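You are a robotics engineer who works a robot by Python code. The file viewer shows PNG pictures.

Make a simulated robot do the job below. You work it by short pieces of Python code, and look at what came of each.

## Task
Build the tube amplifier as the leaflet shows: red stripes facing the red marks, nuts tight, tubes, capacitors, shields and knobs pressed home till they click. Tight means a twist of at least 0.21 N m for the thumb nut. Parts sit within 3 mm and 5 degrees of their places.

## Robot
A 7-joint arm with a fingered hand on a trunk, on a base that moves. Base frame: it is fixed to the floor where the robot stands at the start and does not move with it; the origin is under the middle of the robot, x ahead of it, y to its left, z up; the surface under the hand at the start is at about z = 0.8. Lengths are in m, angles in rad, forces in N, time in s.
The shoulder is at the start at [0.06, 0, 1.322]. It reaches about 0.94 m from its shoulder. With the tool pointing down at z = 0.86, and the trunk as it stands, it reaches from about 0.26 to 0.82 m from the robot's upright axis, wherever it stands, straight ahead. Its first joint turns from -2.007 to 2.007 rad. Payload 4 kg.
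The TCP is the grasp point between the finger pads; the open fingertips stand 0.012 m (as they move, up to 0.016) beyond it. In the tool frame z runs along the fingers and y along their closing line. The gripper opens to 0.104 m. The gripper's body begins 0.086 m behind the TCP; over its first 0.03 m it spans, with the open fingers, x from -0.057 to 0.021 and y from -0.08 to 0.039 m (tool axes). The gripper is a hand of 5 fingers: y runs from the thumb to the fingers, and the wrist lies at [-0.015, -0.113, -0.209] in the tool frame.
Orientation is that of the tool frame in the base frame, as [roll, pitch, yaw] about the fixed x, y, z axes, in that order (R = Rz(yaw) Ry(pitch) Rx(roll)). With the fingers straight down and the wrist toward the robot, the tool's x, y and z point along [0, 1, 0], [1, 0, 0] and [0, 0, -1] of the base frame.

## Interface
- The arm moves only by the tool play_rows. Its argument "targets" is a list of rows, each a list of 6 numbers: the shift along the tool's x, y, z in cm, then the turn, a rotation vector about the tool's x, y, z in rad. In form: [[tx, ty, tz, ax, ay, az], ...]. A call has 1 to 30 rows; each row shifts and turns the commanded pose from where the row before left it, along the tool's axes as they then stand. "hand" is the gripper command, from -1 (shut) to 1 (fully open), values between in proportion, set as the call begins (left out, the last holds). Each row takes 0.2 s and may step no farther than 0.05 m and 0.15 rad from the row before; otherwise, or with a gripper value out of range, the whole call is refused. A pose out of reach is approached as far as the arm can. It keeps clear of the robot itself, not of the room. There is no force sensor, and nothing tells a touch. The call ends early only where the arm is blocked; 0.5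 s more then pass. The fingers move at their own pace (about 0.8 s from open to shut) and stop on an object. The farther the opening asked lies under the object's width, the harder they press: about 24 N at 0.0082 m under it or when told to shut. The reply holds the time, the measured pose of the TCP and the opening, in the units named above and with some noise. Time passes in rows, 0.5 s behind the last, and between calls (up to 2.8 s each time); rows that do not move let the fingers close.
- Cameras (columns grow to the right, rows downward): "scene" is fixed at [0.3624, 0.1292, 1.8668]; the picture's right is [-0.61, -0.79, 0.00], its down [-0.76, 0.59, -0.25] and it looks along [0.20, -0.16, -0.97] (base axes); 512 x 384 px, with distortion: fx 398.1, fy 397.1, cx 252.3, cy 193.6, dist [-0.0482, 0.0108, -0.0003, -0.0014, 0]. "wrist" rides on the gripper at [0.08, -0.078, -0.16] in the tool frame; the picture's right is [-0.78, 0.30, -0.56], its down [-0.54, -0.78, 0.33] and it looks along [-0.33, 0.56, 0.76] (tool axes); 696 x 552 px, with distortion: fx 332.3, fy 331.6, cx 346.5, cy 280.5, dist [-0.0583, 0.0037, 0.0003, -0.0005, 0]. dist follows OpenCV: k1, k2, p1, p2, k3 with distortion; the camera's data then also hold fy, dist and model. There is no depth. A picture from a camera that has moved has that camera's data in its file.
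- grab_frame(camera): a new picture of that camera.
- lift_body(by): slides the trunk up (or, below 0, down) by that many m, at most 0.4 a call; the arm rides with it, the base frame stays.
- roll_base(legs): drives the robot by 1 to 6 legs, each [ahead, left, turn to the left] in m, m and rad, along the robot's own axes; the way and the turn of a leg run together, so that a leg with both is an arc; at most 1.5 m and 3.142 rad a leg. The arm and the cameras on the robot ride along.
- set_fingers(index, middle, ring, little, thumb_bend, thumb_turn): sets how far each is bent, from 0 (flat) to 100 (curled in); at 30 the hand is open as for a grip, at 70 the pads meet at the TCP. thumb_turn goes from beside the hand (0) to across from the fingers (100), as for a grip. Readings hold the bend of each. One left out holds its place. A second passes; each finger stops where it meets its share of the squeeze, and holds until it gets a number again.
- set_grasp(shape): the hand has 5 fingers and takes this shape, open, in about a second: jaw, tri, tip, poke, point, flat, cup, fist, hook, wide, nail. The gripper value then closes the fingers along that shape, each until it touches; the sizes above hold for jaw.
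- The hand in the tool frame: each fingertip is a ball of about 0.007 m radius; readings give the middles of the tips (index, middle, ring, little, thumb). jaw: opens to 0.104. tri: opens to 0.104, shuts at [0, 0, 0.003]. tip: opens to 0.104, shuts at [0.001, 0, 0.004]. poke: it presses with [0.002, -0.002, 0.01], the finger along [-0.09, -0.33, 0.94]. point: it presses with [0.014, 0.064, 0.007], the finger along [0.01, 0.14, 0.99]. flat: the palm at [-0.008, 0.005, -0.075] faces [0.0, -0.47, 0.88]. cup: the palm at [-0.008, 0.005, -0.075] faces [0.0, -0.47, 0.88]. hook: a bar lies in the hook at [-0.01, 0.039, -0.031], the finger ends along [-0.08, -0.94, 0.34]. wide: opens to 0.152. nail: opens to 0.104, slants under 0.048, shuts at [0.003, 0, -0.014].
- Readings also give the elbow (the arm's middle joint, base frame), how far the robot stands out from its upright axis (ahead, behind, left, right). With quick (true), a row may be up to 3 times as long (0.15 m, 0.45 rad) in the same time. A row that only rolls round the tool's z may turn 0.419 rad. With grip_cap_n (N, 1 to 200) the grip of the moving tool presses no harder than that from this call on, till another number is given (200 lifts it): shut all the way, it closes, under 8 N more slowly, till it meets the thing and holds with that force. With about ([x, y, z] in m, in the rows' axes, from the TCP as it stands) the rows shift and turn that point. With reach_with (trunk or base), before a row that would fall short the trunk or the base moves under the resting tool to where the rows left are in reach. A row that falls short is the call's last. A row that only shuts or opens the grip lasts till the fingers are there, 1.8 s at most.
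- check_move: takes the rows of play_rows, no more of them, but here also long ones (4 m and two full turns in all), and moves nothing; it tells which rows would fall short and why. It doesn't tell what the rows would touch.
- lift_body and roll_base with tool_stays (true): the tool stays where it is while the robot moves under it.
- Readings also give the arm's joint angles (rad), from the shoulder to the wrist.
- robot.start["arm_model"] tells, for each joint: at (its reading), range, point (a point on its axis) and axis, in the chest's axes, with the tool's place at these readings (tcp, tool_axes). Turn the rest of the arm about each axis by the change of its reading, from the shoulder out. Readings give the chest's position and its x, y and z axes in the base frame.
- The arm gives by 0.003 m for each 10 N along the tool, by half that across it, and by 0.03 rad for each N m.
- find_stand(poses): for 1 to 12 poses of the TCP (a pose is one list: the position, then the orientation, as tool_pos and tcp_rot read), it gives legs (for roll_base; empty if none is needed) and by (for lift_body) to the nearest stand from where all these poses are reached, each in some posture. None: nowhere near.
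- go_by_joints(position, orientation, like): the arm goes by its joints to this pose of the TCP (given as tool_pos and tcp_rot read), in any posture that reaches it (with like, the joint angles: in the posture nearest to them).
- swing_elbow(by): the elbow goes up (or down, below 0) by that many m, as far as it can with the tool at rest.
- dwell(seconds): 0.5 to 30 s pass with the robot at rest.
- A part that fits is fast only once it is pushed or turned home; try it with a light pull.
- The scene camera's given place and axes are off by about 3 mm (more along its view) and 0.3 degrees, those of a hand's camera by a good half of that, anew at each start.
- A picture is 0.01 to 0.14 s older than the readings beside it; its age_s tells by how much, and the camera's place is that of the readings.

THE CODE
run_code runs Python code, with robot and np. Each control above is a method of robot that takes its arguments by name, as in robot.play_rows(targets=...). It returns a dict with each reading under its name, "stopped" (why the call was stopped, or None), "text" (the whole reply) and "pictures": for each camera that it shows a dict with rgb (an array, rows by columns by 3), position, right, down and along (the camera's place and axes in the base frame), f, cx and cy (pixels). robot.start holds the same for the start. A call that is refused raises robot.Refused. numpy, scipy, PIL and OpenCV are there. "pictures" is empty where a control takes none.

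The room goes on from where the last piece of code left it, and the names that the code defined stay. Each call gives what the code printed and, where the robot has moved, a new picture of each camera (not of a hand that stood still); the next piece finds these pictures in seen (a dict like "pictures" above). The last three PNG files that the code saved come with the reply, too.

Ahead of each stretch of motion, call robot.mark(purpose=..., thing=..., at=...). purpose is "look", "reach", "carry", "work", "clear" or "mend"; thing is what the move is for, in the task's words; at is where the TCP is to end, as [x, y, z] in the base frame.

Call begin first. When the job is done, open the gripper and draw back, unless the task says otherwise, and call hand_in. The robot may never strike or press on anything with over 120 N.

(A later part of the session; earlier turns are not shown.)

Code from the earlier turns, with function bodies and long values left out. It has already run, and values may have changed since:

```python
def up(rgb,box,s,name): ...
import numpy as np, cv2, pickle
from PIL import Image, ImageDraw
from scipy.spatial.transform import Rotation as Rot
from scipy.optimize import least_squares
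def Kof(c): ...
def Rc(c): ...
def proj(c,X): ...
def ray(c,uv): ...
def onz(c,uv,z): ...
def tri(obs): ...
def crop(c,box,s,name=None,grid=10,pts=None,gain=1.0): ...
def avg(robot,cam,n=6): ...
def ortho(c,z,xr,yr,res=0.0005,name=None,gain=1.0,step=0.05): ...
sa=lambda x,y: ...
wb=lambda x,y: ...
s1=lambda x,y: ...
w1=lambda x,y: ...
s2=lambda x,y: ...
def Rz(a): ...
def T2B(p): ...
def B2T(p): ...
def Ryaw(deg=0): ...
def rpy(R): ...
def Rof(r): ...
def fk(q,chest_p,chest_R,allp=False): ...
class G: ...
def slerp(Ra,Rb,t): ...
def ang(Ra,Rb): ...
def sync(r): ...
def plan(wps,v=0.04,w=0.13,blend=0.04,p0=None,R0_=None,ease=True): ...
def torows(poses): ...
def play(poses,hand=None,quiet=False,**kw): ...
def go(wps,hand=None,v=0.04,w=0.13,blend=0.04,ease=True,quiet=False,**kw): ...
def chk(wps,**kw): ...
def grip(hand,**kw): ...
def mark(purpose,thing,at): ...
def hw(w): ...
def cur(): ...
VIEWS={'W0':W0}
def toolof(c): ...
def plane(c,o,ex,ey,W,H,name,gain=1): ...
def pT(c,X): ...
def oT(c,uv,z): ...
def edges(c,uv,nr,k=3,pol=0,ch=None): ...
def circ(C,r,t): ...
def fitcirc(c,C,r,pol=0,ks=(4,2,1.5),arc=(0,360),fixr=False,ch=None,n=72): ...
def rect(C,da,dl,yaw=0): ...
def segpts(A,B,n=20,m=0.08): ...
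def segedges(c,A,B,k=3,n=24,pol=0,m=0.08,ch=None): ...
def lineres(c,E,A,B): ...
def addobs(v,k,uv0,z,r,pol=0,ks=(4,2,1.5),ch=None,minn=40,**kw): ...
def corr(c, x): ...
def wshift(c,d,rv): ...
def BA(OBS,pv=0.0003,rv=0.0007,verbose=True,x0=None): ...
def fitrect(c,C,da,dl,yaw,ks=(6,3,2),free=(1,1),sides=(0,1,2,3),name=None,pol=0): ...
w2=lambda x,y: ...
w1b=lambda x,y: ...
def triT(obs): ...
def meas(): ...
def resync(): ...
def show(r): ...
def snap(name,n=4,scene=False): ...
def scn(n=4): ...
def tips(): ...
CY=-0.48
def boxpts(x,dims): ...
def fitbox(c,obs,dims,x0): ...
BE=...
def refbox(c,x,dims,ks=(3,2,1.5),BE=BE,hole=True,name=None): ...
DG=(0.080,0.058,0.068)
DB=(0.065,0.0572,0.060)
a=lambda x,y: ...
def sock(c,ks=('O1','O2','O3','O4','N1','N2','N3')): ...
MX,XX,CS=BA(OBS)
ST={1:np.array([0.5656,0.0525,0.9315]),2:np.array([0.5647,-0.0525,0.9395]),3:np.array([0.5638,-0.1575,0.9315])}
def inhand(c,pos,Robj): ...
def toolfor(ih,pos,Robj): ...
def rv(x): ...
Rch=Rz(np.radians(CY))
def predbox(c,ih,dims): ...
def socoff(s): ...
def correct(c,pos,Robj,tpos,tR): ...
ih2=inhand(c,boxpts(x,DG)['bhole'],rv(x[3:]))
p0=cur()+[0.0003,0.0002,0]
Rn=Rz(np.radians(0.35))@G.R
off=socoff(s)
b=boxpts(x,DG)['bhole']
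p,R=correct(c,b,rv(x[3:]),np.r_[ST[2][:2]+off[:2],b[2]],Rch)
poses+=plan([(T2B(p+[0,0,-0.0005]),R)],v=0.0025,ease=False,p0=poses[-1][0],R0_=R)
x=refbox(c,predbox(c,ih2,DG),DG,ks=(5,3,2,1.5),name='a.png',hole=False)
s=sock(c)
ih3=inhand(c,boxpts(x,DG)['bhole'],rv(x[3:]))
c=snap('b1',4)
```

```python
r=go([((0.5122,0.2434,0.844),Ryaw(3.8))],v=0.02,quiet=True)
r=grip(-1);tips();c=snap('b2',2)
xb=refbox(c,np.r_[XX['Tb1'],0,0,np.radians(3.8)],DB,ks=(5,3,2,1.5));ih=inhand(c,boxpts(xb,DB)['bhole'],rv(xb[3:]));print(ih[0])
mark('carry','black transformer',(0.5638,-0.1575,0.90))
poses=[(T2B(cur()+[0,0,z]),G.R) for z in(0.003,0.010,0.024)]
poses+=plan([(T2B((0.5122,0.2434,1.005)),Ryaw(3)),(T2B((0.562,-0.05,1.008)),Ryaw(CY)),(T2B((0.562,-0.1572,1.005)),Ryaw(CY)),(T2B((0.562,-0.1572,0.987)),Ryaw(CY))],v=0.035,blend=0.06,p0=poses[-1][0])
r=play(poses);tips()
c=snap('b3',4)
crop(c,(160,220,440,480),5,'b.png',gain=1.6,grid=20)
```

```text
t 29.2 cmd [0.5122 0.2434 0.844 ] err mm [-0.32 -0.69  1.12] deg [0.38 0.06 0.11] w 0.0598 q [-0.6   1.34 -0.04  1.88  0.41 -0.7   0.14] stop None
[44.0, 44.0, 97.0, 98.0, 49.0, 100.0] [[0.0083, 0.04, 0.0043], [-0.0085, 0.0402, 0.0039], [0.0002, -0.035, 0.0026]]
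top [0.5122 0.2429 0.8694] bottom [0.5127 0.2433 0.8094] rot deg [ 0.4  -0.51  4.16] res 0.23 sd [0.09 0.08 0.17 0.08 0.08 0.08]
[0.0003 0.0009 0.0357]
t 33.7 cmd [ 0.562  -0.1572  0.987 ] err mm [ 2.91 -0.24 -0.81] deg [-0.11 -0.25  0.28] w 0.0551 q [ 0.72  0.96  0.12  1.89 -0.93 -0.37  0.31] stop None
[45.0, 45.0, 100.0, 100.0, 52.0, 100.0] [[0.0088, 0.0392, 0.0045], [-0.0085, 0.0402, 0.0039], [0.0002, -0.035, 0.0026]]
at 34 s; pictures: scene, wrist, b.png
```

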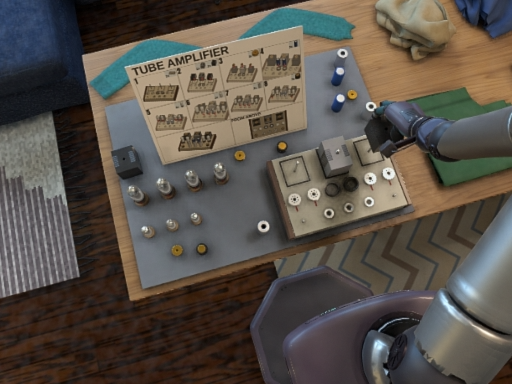

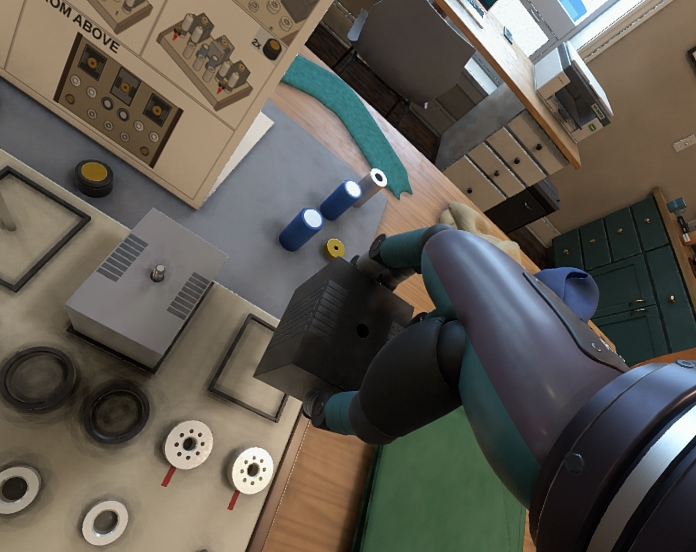

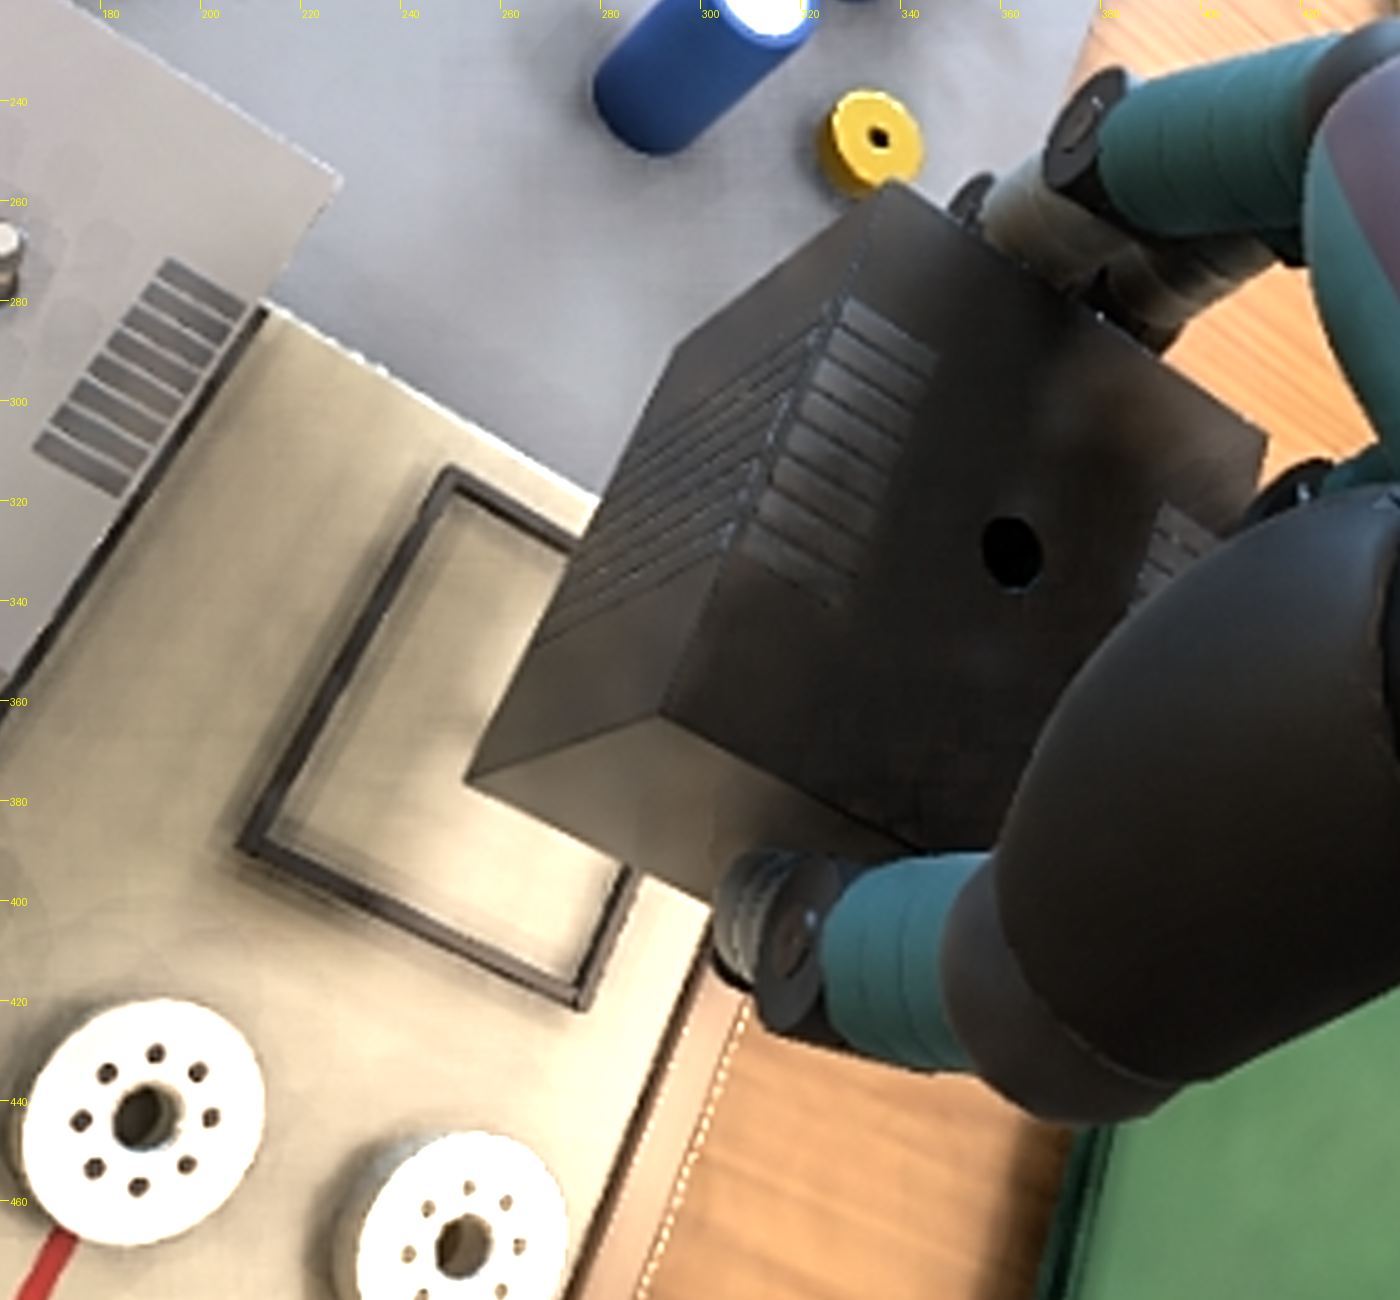

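```python
def fixcam(c,feats,sp=0.001,sr=0.0015,verbose=True):
    X=np.array([f[0] for f in feats]);U=np.array([f[1] for f in feats]);l={k:v for k,v in c.items() if k not in('rgb','r')}
    f=lambda x:np.r_[((pT(wshift(l,x[:3],x[3:]),X)-U)/0.12).ravel(),x[:3]/sp,x[3:]/sr]
    o=least_squares(f,np.zeros(6),loss='soft_l1',x_scale=1e-3);x=o.x
    d=wshift(c,x[:3],x[3:]);p,R=c['tool'];D=rv(x[3:]);d['tool']=(d['position']+D@(p-c['position']),D@R)
    if verbose: print('fix n',len(X),'rms',round(np.sqrt(np.mean(o.fun[:-6]**2))*0.12,2),'true-cmd mm',np.round(B2T(d['tool'][0]-c['cmd'][0])*1e3,2),np.round(np.degrees(B2T(Rot.from_matrix(d['tool'][1]@c['cmd'][1].T).as_rotvec())),2))
    return d
def sockfix(c,ks=('O1','O2','O3','O4','N1','N2','N3'),extra=[]):
    fe=list(extra)
    for k in ks:
        uv=pT(c,XX[k])[0]
        if not(10<uv[0]<686 and 10<uv[1]<542): continue
        f=fitcirc(c,XX[k],0.016 if k[0]=='O' else 0.0122,-1,ks=(4,2,1.5))
        if f and f['n']>55 and np.linalg.norm(f['C']-XX[k])<0.004: fe.append((XX[k],f['uv']))
    return fixcam(c,fe)
for v in['g3','g4','g5','g6','g7']: sockfix(VIEWS[v])
c=sockfix(VIEWS['b3']);b=lambda x,y:np.array((160+x/5,220+y/5))
x,res=fitbox(c,{'tBL':b(890,178),'tBR':b(1269,436),'tFL':b(662,711),'bFL':b(464,780),'bBL':b(676,347),'hole':b(1012,552)},DB,np.r_[0.564,-0.157,1.01,0,0,0]);print(res)
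x=refbox(c,x,DB);ih=inhand(c,boxpts(x,DB)['bhole'],rv(x[3:]));print(ih[0],(boxpts(x,DB)['bhole']-ST[3])*1e3)
```

```text
fix n 5 rms 0.05 true-cmd mm [ 1.65 -0.85 -0.26] [-0.09 -0.21  0.09]
fix n 5 rms 0.04 true-cmd mm [ 1.97 -0.4  -1.07] [-0.04 -0.    0.41]
fix n 5 rms 0.03 true-cmd mm [ 1.45 -0.61 -0.39] [ 0.01 -0.1   0.49]
fix n 3 rms 0.02 true-cmd mm [ 2.06 -0.44  4.35] [ 0.03 -0.15  0.28]
fix n 3 rms 0.02 true-cmd mm [1.9  0.22 1.88] [ 0.04 -0.    0.2 ]
fix n 3 rms 0.06 true-cmd mm [ 1.67 -0.73 -0.82] [-0.11 -0.21  0.28]
[ 0.5 -0.  -0.1 -0.3 -0.1 -0.   0.   0.1 -0.1  0.1 -0.3  0.1]
top [ 0.5632 -0.1561  1.009 ] bottom [ 0.5643 -0.1587  0.9491] rot deg [-2.46 -1.09 -0.08] res 0.16 sd [0.08 0.07 0.16 0.07 0.07 0.06]
[-0.0007  0.0005  0.0371] [ 0.5442 -1.1741 17.6114]
at 34 s; pictures: none, as the robot has not moved
```

```python
def boxstep(name,ih,dims,st,hole=True,img=None):
    c=sockfix(snap(name,4));x=refbox(c,predbox(c,ih,dims),dims,ks=(5,3,2,1.5),hole=hole,name=img)
    b=boxpts(x,dims)['bhole'];ih=inhand(c,b,rv(x[3:]));print('ih',ih[0],'off mm',(b-st)*1e3);return c,x,b,ih
p,R=correct(c,boxpts(x,DB)['bhole'],rv(x[3:]),ST[3]+[0,0,0.002],Rch)
r=go([(p,R)],v=0.006,w=0.02,ease=False)
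c,x,b,ih=boxstep('b4',ih,DB,ST[3])
```

```text
t 34.7 cmd [ 0.5622 -0.1576  0.9715] err mm [ 1.37 -1.06 -0.59] deg [ 0.06 -0.31  0.04] w 0.055 q [ 0.78  1.02  0.18  1.85 -1.02 -0.33  0.37] stop None
fix n 3 rms 0.05 true-cmd mm [ 1.46 -1.5  -0.71] [ 0.06 -0.3   0.04]
top [ 0.5637 -0.1587  0.9938] bottom [ 0.5637 -0.1582  0.9338] rot deg [0.53 0.   0.1 ] res 0.12 sd [0.07 0.07 0.15 0.07 0.06 0.05]
ih [-0.0006  0.0005  0.037 ] off mm [-0.1496 -0.6516  2.2805]
at 35 s; pictures: scene, wrist
```

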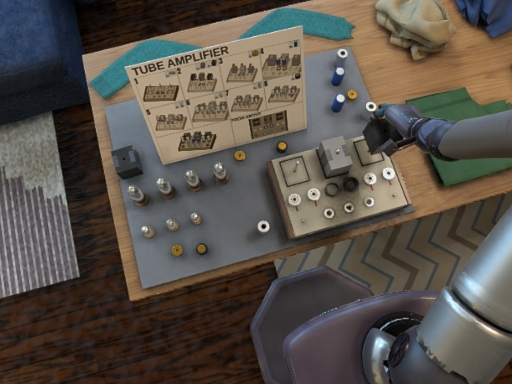

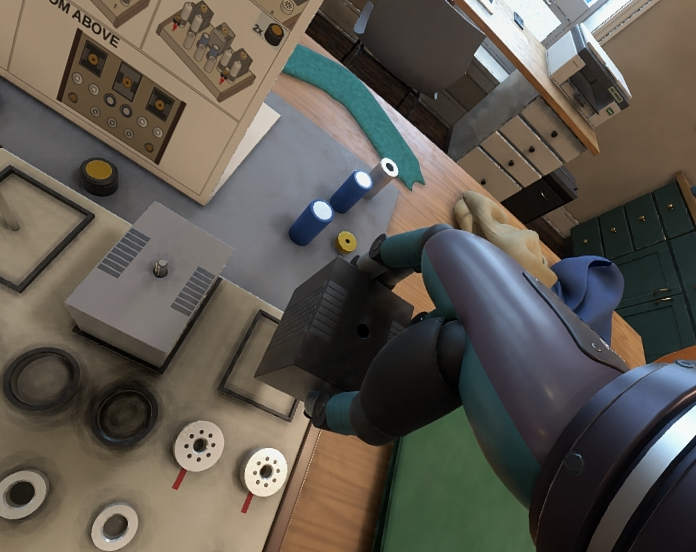

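```python
def seq(segs):
    """segs: (pos in table axes, R, v) straight pieces without easing"""
    poses=[];p,R=G.p,G.R
    for q,S,v in segs:
        poses+=plan([(T2B(q),S)],v=v,ease=False,p0=p,R0_=R);p,R=poses[-1]
    return poses
p,R=correct(c,b,rv(x[3:]),ST[3]+[0,0,0.001],Rch)
r=play(seq([(p,R,0.003),(p+[0,0,-0.008],R,0.004),(p+[0,0,-0.060],R,0.014),(p+[0,0,-0.067],R,0.007)]))
c,x,b,ih=boxstep('b5',ih,DB,ST[3],hole=False)
```

```text
t 37.5 cmd [ 0.5623 -0.1566  0.9032] err mm [ 2.01  0.99 -0.69] deg [-0.05 -0.06  0.05] w 0.0548 q [ 0.67  1.2   0.07  1.75 -0.85 -0.45  0.25] stop None
fix n 2 rms 0.02 true-cmd mm [ 1.83 -0.48 -1.25] [-0.06 -0.05  0.04]
top [ 0.5633 -0.1553  0.9268] bottom [ 0.5617 -0.1555  0.8668] rot deg [-0.2   1.54 -1.94] res 0.21 sd [0.1  0.07 0.22 0.08 0.08 0.08]
ih [ 0.0004 -0.0019  0.0352] off mm [ -2.1328   1.9954 -64.6709]
at 38 s; pictures: scene, wrist
```

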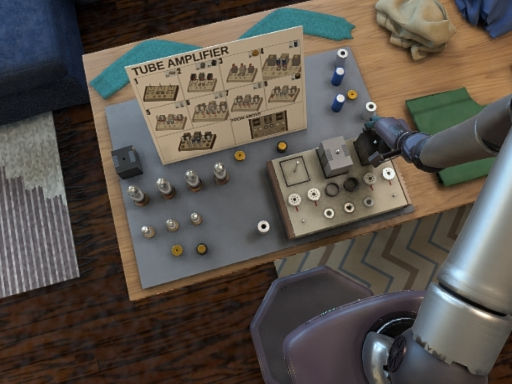

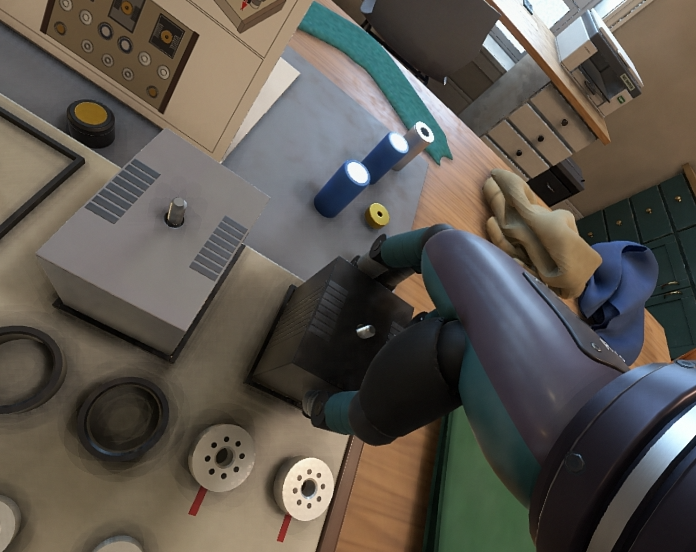

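```python
c4=sockfix(VIEWS['b4']);x4=refbox(c4,np.r_[0.5637,-0.1587,0.9938,0.009,0,0.002],DB);ih4=inhand(c4,boxpts(x4,DB)['bhole'],rv(x4[3:]))
xp=predbox(c,ih4,DB);B=boxpts(xp,DB);print(xp[:3],np.degrees(xp[3:]),B['bhole']-ST[3])
crop(c,(220,230,440,440),6,'a.png',gain=3,pts=np.vstack([pT(c,segpts(B[a],B[b],15,0)) for a,b,_,_ in BE]))
crop(c4,(220,230,440,440),6,'b.png',gain=2.5,pts=np.vstack([pT(c,segpts(B[a],B[b],15,0)) for a,b,_,_ in BE]))
```

```text
fix n 3 rms 0.05 true-cmd mm [ 1.46 -1.5  -0.71] [ 0.06 -0.3   0.04]
top [ 0.5637 -0.1587  0.9938] bottom [ 0.5637 -0.1582  0.9338] rot deg [0.53 0.   0.1 ] res 0.12 sd [0.07 0.07 0.15 0.07 0.06 0.05]
[ 0.5643 -0.1564  0.9249] [-0.1196  0.2493 -0.4831] [ 0.0002  0.001  -0.0666]
at 38 s; pictures: a.png, b.png
```

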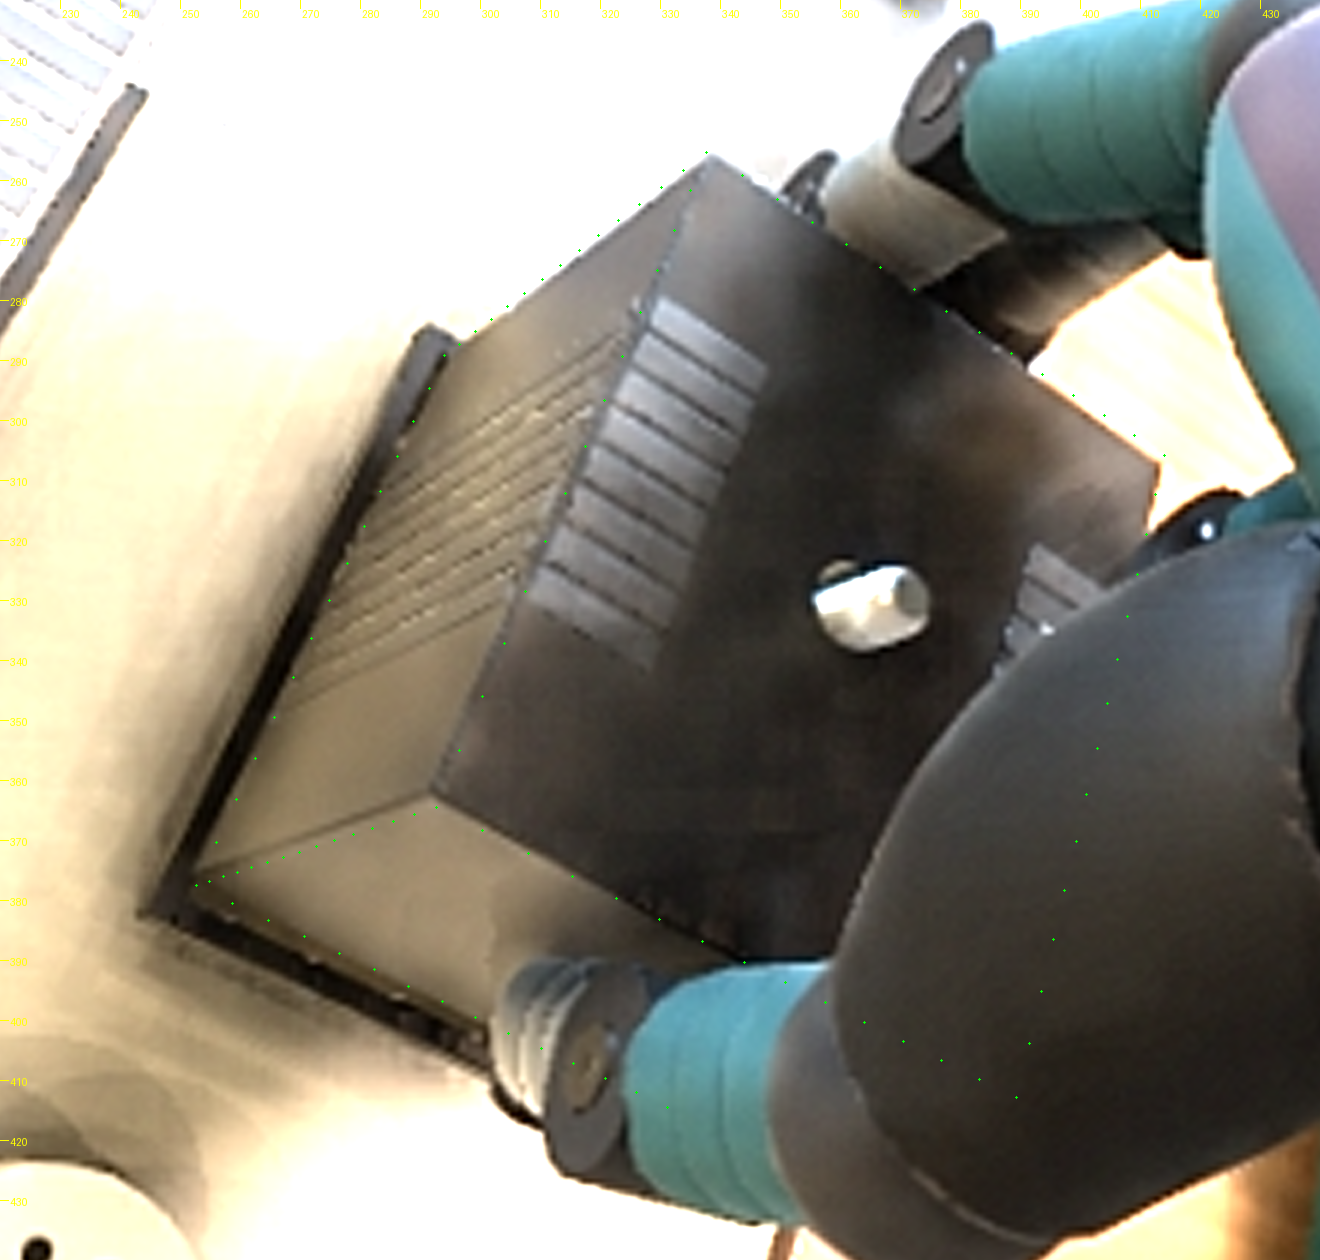

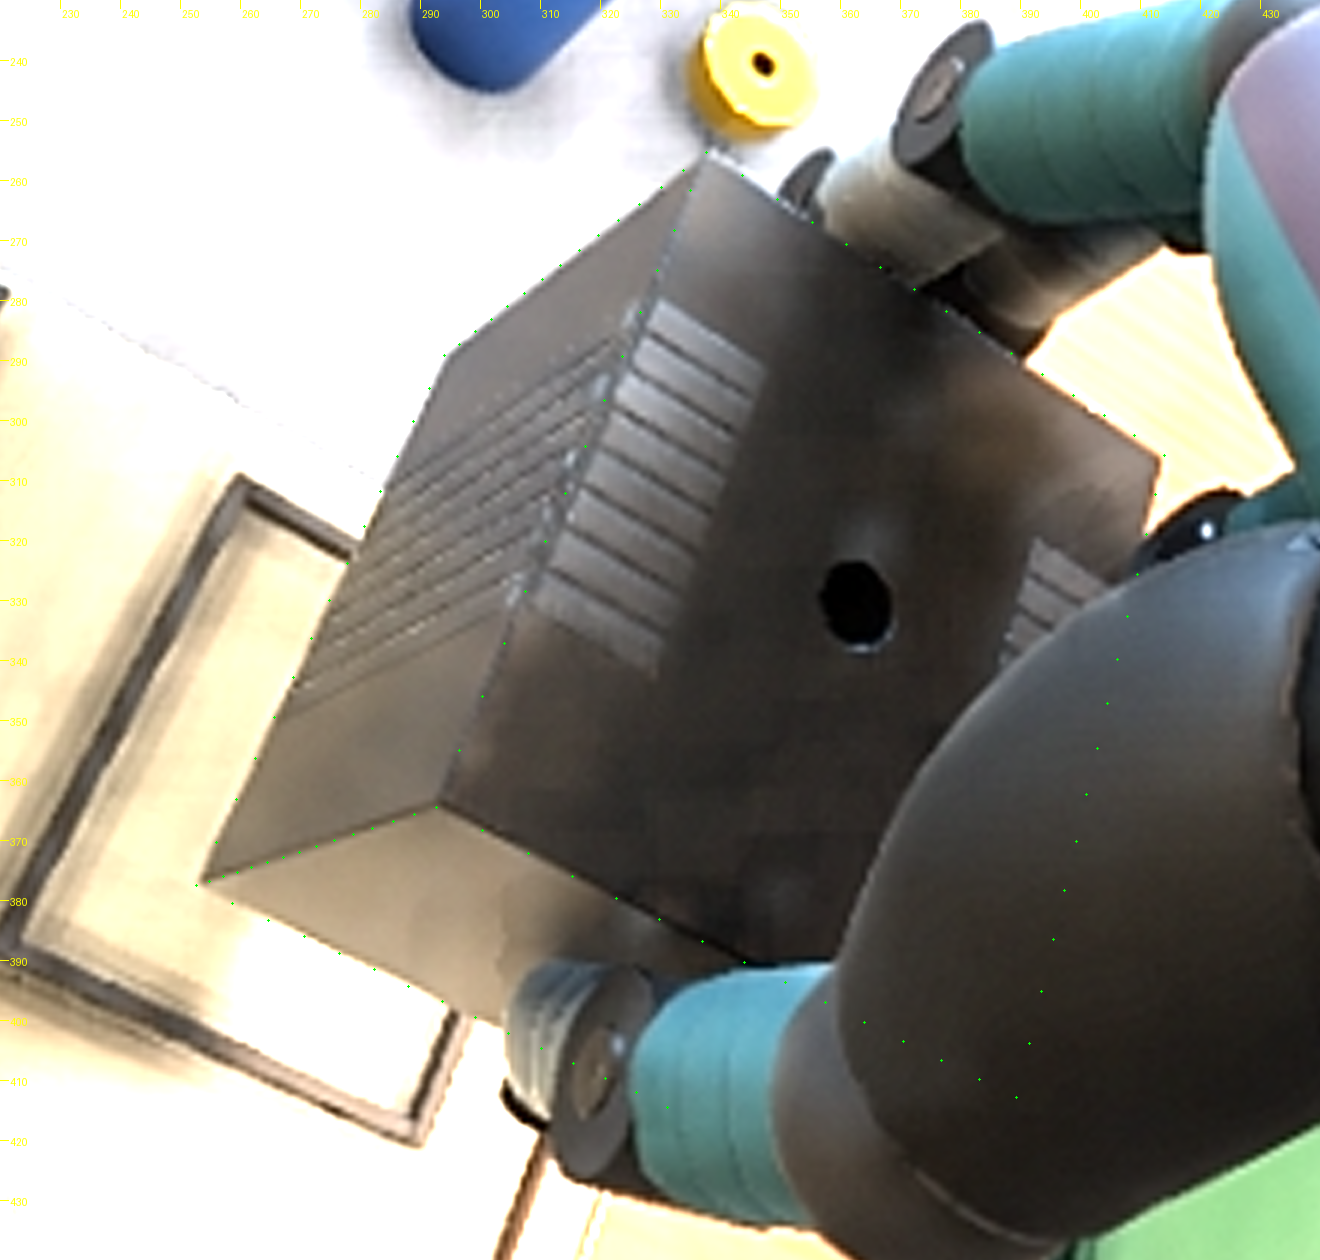

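```python
a=lambda x,y:np.array((220+x/6,230+y/6))
xa,res=fitbox(c4,{'tBL':a(712,154),'tBR':a(1160,459),'tFL':a(439,800),'bFL':a(203,878),'bBL':a(448,352)},DB,x4);print(xa[:3]-x4[:3],np.degrees(xa[3:]-x4[3:]),res)
xb,res=fitbox(c,{'tBL':a(712,154),'tBR':a(1160,462),'tFL':a(432,789),'bFL':a(196,872),'bBL':a(448,352)},DB,xp);print(res)
xb=xb-(xa-x4);b=boxpts(xb,DB)['bhole'];print(xb[:3]-ST[3],b-ST[3],np.degrees(xb[3:]))
```

```text
[ 0.001  -0.0008 -0.0018] [ 0.1932 -0.2559 -0.2628] [-0.2  0.1  0.2 -0.2  0.2  0.1 -0.3 -0.3  0.2  0.2]
[-0.1 -0.2 -0.1 -0.   0.1  0.2 -0.2 -0.2  0.3  0.2]
[ 0.0005  0.0015 -0.0067] [ 0.      0.0013 -0.0667] [-0.1664  0.4943 -1.304 ]
at 38 s; pictures: none, as the robot has not moved
```

```python
p,R=correct(c,b,rv(xb[3:]),np.r_[ST[3][:2]+[0,0.0002],b[2]],Rch)
r=play(seq([(p,R,0.003),(p+[0,0,-0.001],R,0.003),(p+[0,0,-0.009],R,0.003)]))
c=sockfix(snap('b6',4));xp=predbox(c,ih4,DB);B=boxpts(xp,DB);print(xp[:3],np.degrees(xp[3:]),B['bhole']-ST[3])
crop(c,(220,230,440,440),6,'a.png',gain=3,pts=np.vstack([pT(c,segpts(B[a],B[b],15,0)) for a,b,_,_ in BE]))
```

```text
t 38.8 cmd [ 0.562  -0.1578  0.8942] err mm [ 1.38 -0.65  3.6 ] deg [-0.12 -0.32  0.14] w 0.055 q [ 0.69  1.21  0.07  1.74 -0.88 -0.46  0.25] stop None
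fix n 2 rms 0.02 true-cmd mm [ 1.53 -0.28  4.11] [-0.12 -0.32  0.17]
[ 0.5633 -0.1575  0.9213] [-0.0209 -0.513   0.4653] [ 0.0001  0.     -0.0702]
at 39 s; pictures: scene, wrist, a.png
```

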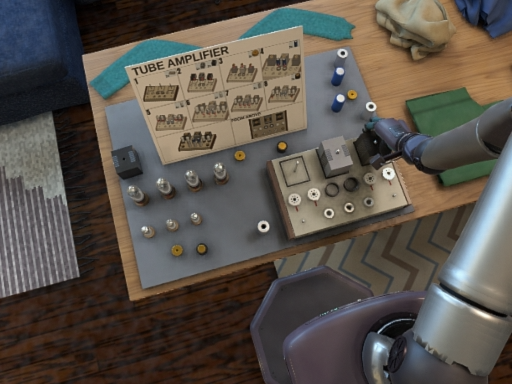

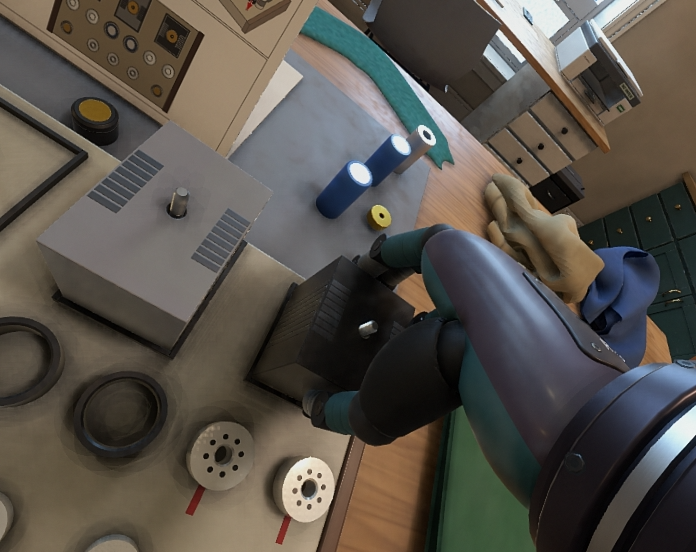

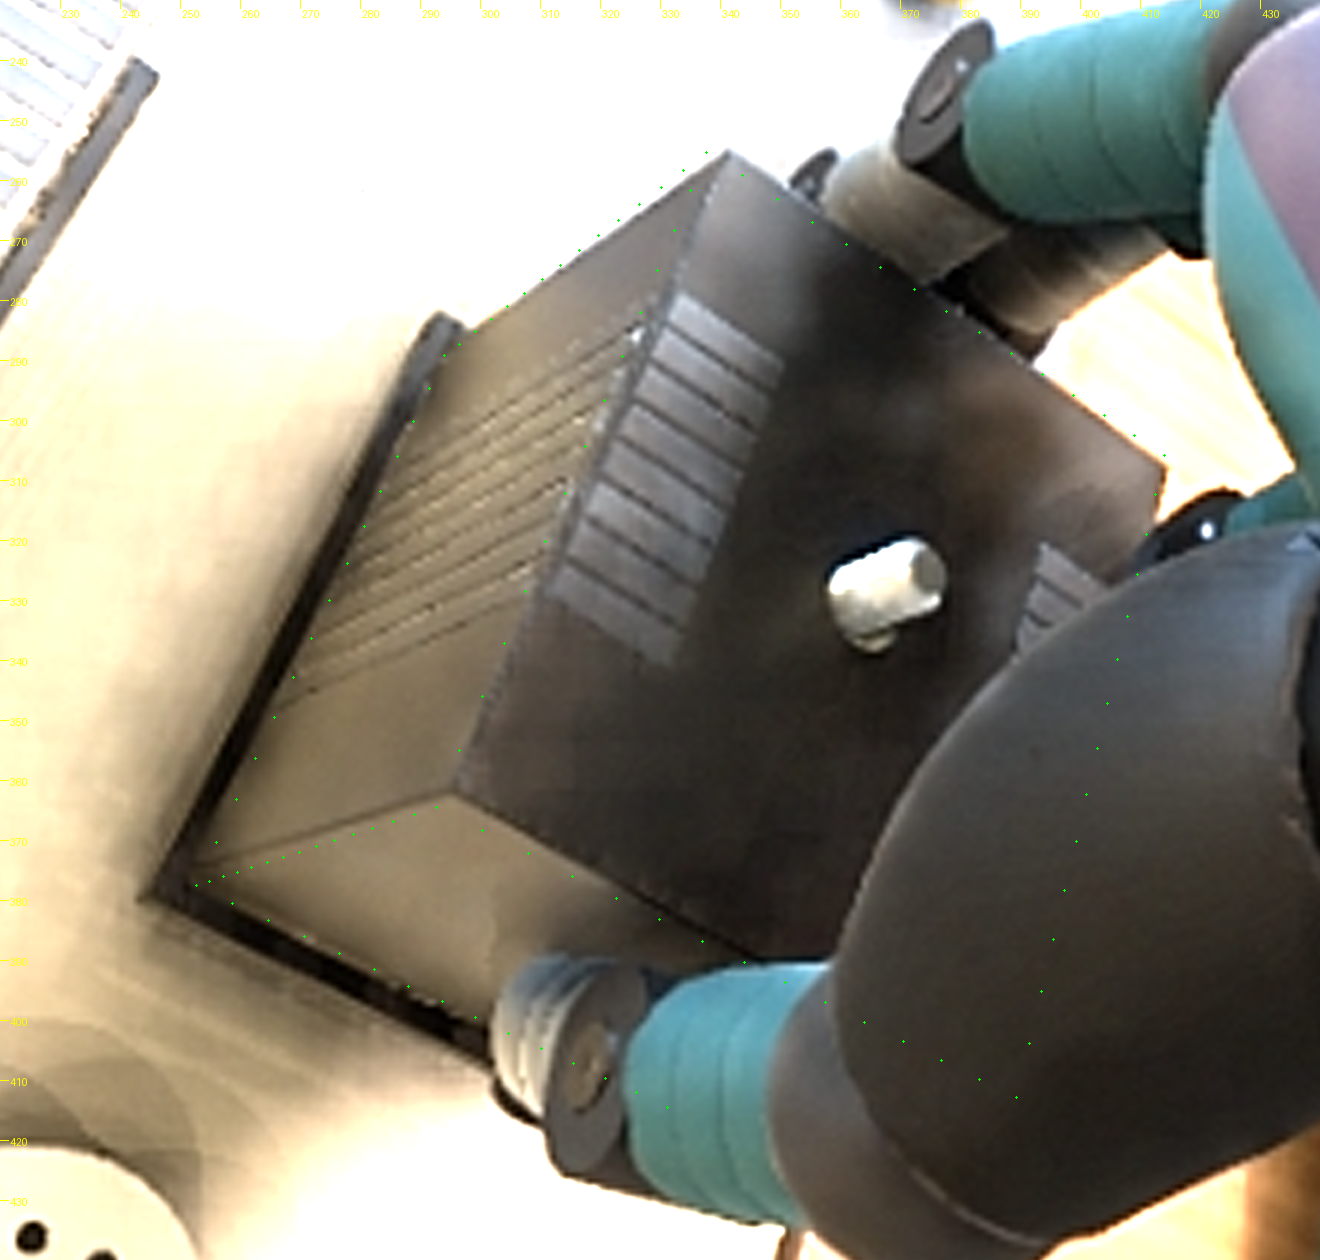

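```python
xb,res=fitbox(c,{'tBL':a(729,150),'tBR':a(1167,467),'tFL':a(455,791),'bFL':a(200,866),'bBL':a(452,347)},DB,xp);print(res)
xb=xb-(xa-x4);b=boxpts(xb,DB)['bhole'];print(xb[:3]-ST[3],b-ST[3],np.degrees(xb[3:]))
for v in ['W2','W0','W1']:
    for k in (1,3):
        print(v,k,fitrect(CS[v],np.r_[ST[k][:2],0.860],0.073,0.065,CY,ks=(1.5,1.2))[:2])
def orthoT(c,z,ar,lr,res=0.0001,name=None,gain=1.0,step=0.01,pts=None):
    xs=np.arange(ar[1],ar[0],-res); ys=np.arange(lr[1],lr[0],-res);Y,X=np.meshgrid(ys,xs)
    uv=pT(c,np.c_[X.ravel(),Y.ravel(),np.full(X.size,z)]).reshape(X.shape+(2,)).astype(np.float32)
    im=cv2.remap(c['rgb'].astype(np.float32),uv[...,0],uv[...,1],cv2.INTER_CUBIC)
    im=Image.fromarray(np.clip(im*gain,0,255).astype(np.uint8)); d=ImageDraw.Draw(im)
    for x in np.arange(np.ceil(ar[0]/step)*step,ar[1],step):
        v=(ar[1]-x)/res; d.line([(0,v),(8,v)],fill=(255,255,0)); d.text((10,v-4),'%.3f'%x,fill=(255,255,0))
    for y in np.arange(np.ceil(lr[0]/step)*step,lr[1],step):
        u=(lr[1]-y)/res; d.line([(u,0),(u,8)],fill=(255,255,0)); d.text((u+2,8),'%.3f'%y,fill=(255,255,0))
    if pts is not None:
        for p in pts:
            u=(lr[1]-p[1])/res;v=(ar[1]-p[0])/res;d.ellipse([u-1,v-1,u+1,v+1],fill=(0,255,0))
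    if name: im.save(name)
    return im
def outline(C,da,dl,yaw):
    P=rect(C,da,dl,yaw);return np.vstack([segpts(P[i],P[(i+1)%4],20,0) for i in range(4)])
orthoT(sockfix(VIEWS['g5']),0.861,(0.515,0.615),(0.002,0.102),name='a.png',gain=1.8,pts=outline(ST[1],0.065,0.0572,CY))
orthoT(c4,0.861,(0.515,0.615),(-0.208,-0.108),name='b.png',gain=1.8,pts=outline(ST[3],0.065,0.0572,CY))
```

```text
[ 0.1  0.3  0.  -0.4  0.  -0.  -0.3  0.   0.2  0. ]
[-0.     -0.0008 -0.0098] [ 0.0002  0.0006 -0.0698] [ 1.3118 -0.2131 -0.3119]
W2 1 (array([ 0.5663,  0.0531, -0.4641,  0.0752,  0.066 ]), np.float64(0.032044854638585585))
W2 3 (array([ 0.5647, -0.1578, -0.4464,  0.0751,  0.0674]), np.float64(0.06100396832443895))
W0 1 (array([ 0.5662,  0.053 , -0.4264,  0.0752,  0.0662]), np.float64(0.044881889701495724))
W0 3 (array([ 0.5643, -0.1576, -0.3553,  0.0749,  0.0661]), np.float64(0.039157791680620085))
W1 1 (array([ 0.5662,  0.0531, -0.418 ,  0.0752,  0.0674]), np.float64(0.03144534816042712))
W1 3 (array([ 0.5644, -0.1574, -0.4894,  0.075 ,  0.0654]), np.float64(0.04286094048213269))
fix n 5 rms 0.03 true-cmd mm [ 1.45 -0.61 -0.39] [ 0.01 -0.1   0.49]
at 39 s; pictures: a.png, b.png
```

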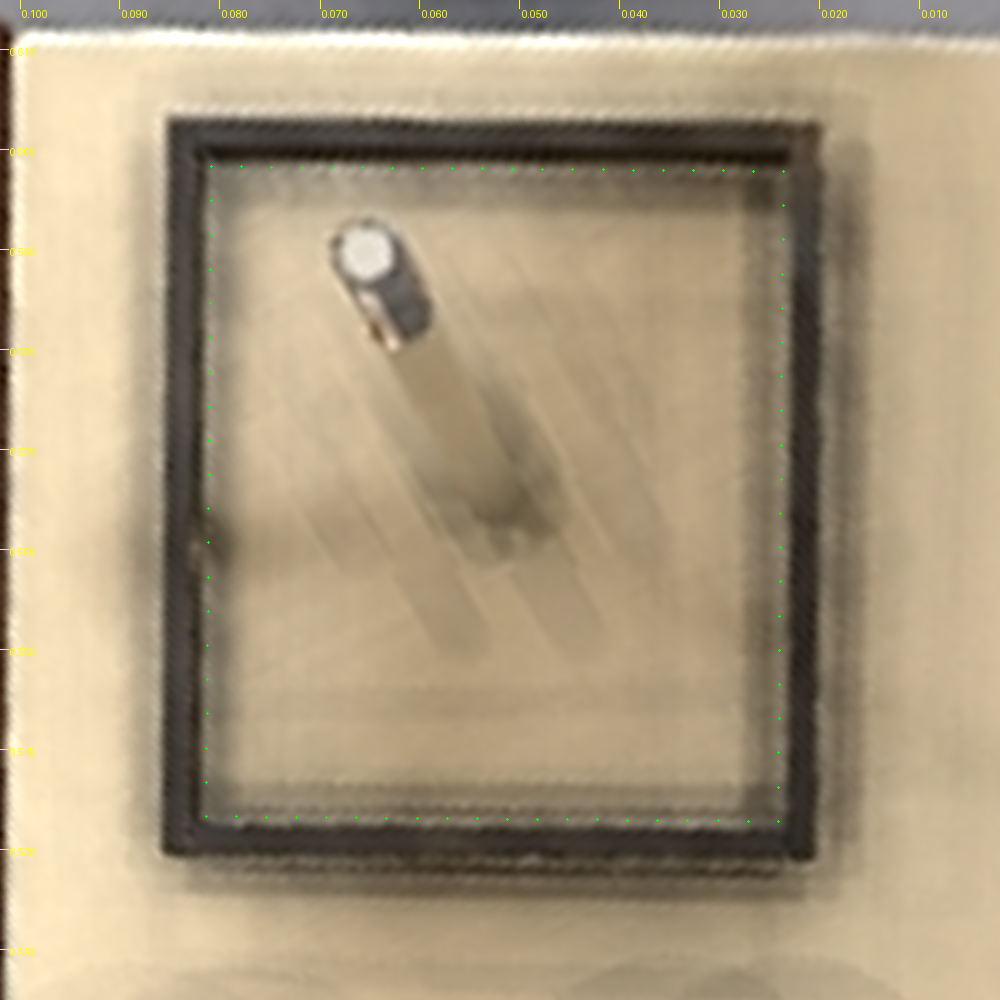

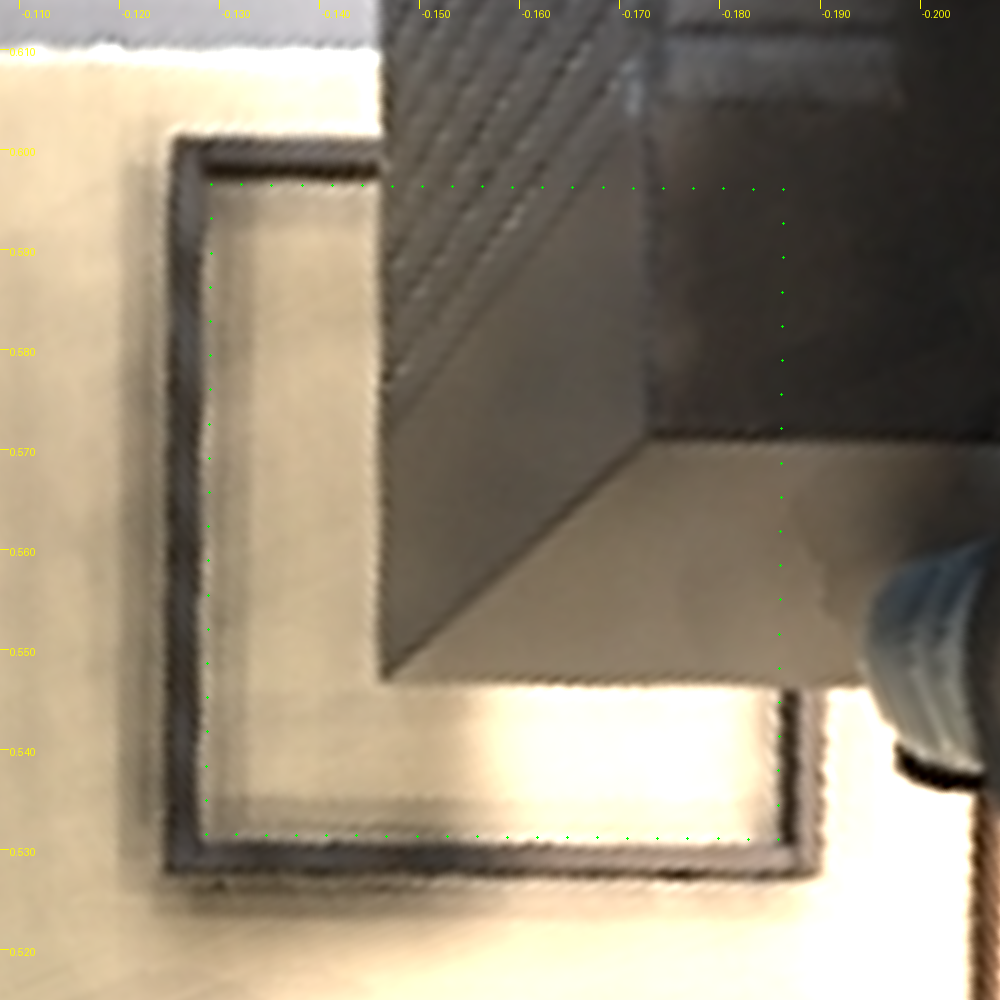

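```python
for k in ST: ST[k][0]+=0.0005
mark('mend','black transformer',(0.562,-0.158,0.895))
p,R=correct(c,b,rv(xb[3:]),np.r_[ST[3][:2]+[0,-0.0002],b[2]],Rch);print(p-cur())
r=play(seq([(cur()+[0,0,0.005],None,0.005),(p+[0,0,0.0055],R,0.003),(p+[0,0,0.0055],R,0.003),(p+[0,0,-0.0003],R,0.002)]))
c=sockfix(snap('b7',4));xp=predbox(c,ih4,DB);B=boxpts(xp,DB);print(xp[:3],np.degrees(xp[3:]),B['bhole']-ST[3])
crop(c,(220,230,440,440),6,'a.png',gain=3,pts=np.vstack([pT(c,segpts(B[a],B[b],15,0)) for a,b,_,_ in BE]))
```

```text
[ 0.0004 -0.      0.    ]
t 40.3 cmd [ 0.5624 -0.1579  0.8939] err mm [ 0.57 -0.64  3.88] deg [ 0.16 -0.48  0.28] w 0.0543 q [ 0.66  1.21  0.05  1.75 -0.83 -0.48  0.22] stop None
fix n 2 rms 0.03 true-cmd mm [1.39 0.19 4.36] [ 0.17 -0.5   0.26]
[ 0.5636 -0.1566  0.9212] [-1.0399 -0.4695  0.3833] [-0.0002 -0.0002 -0.0702]
at 40 s; pictures: scene, wrist, a.png
```

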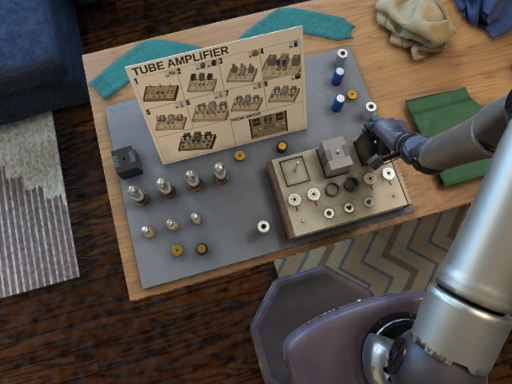

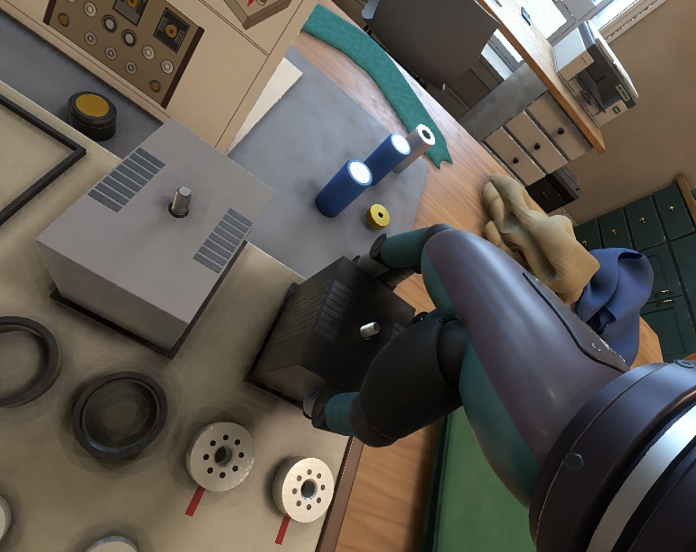

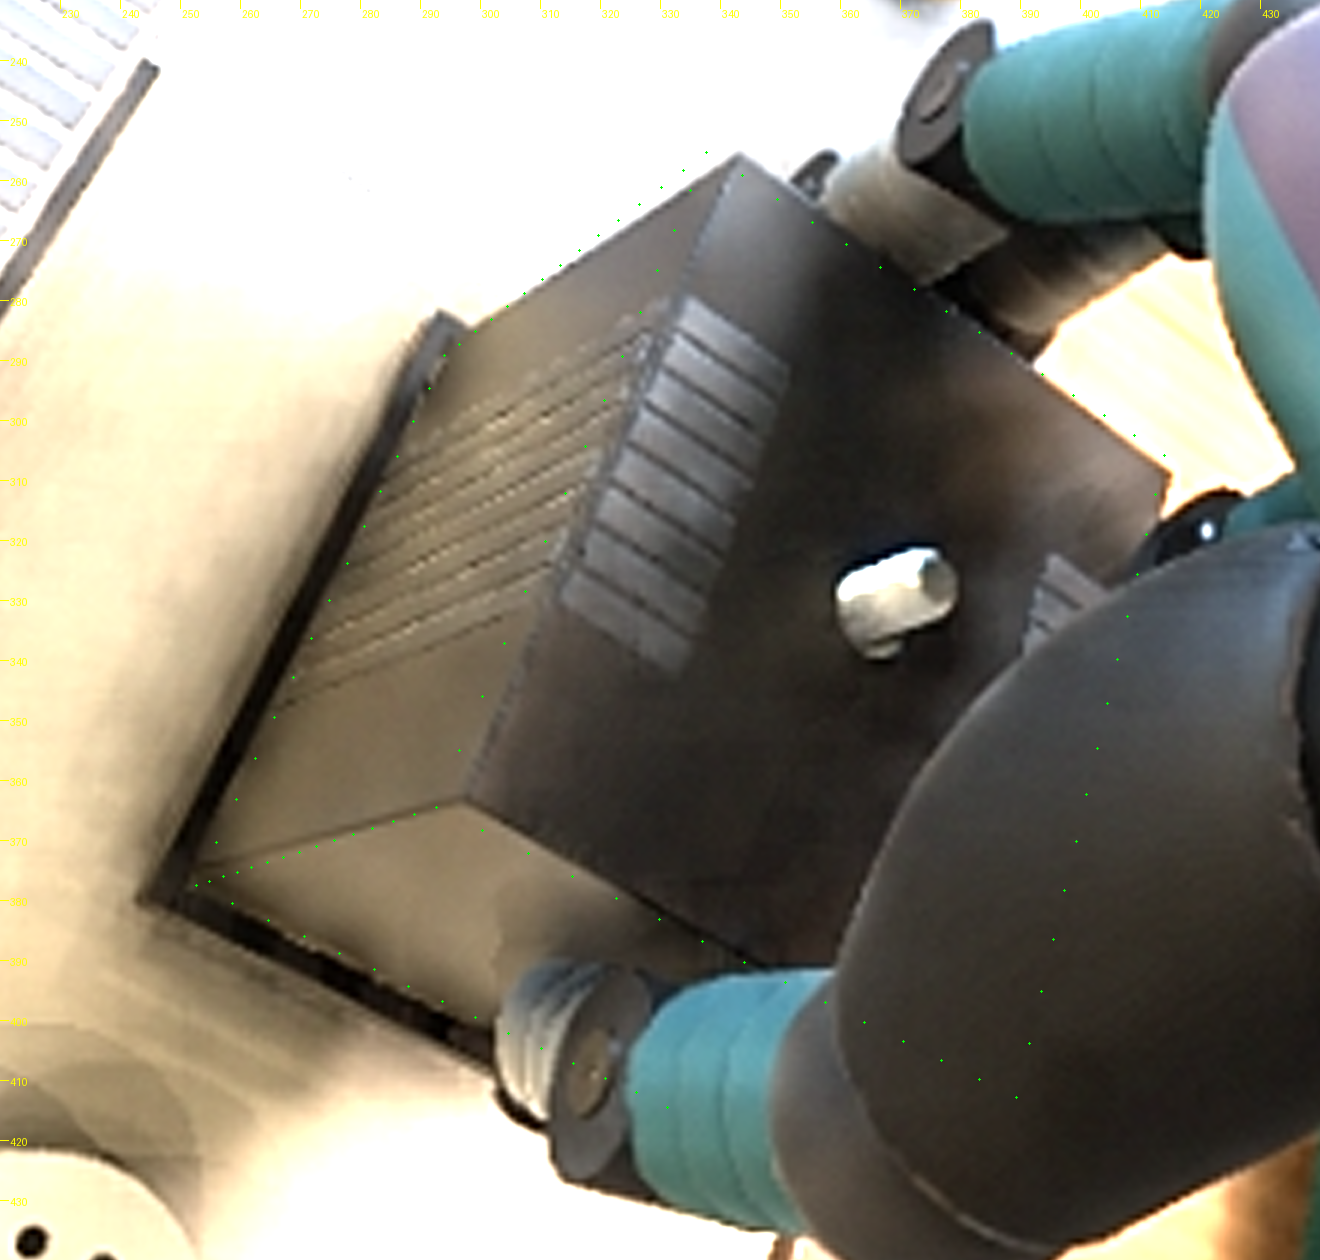

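```python
xb,res=fitbox(c,{'tBL':a(741,153),'tBR':a(1171,477),'tFL':a(466,799),'bFL':a(198,866),'bBL':a(452,345)},DB,xp);print(res)
xb=xb-(xa-x4);b=boxpts(xb,DB)['bhole'];print(xb[:3]-ST[3],b-ST[3],np.degrees(xb[3:]))
ih5=inhand(c,b,rv(xb[3:]))
p,R=correct(c,b,rv(xb[3:]),np.r_[ST[3][:2]+[0,0.0],b[2]],Rch);print(p-cur())
r=play(seq([(cur()+[0,0,0.008],None,0.004),(p+[0,0,0.008],R,0.003)]))
c=sockfix(snap('b8',4));xp=predbox(c,ih5,DB);B=boxpts(xp,DB);print(xp[:3],np.degrees(xp[3:]),B['bhole']-ST[3])
crop(c,(220,230,440,440),6,'a.png',gain=3,pts=np.vstack([pT(c,segpts(B[a],B[b],15,0)) for a,b,_,_ in BE]))
```

```text
[ 0.1  0.5  0.1 -0.5  0.  -0.1 -0.5  0.   0.3  0. ]
[-0.0008 -0.0007 -0.0093] [-0.0005  0.0008 -0.0693] [ 1.4389 -0.263  -0.5374]
[0.0006 0.     0.    ]
t 41.4 cmd [ 0.5631 -0.1579  0.9019] err mm [ 0.02 -0.17 -1.76] deg [0.17 0.11 0.22] w 0.0543 q [ 0.62  1.19  0.03  1.76 -0.78 -0.47  0.2 ] stop None
fix n 2 rms 0.04 true-cmd mm [ 0.67  0.85 -1.23] [0.17 0.1  0.17]
[ 0.5638 -0.157   0.9246] [ 0.0011  0.59   -0.5717] [-0.0011  0.0006 -0.0669]
at 41 s; pictures: scene, wrist, a.png
```

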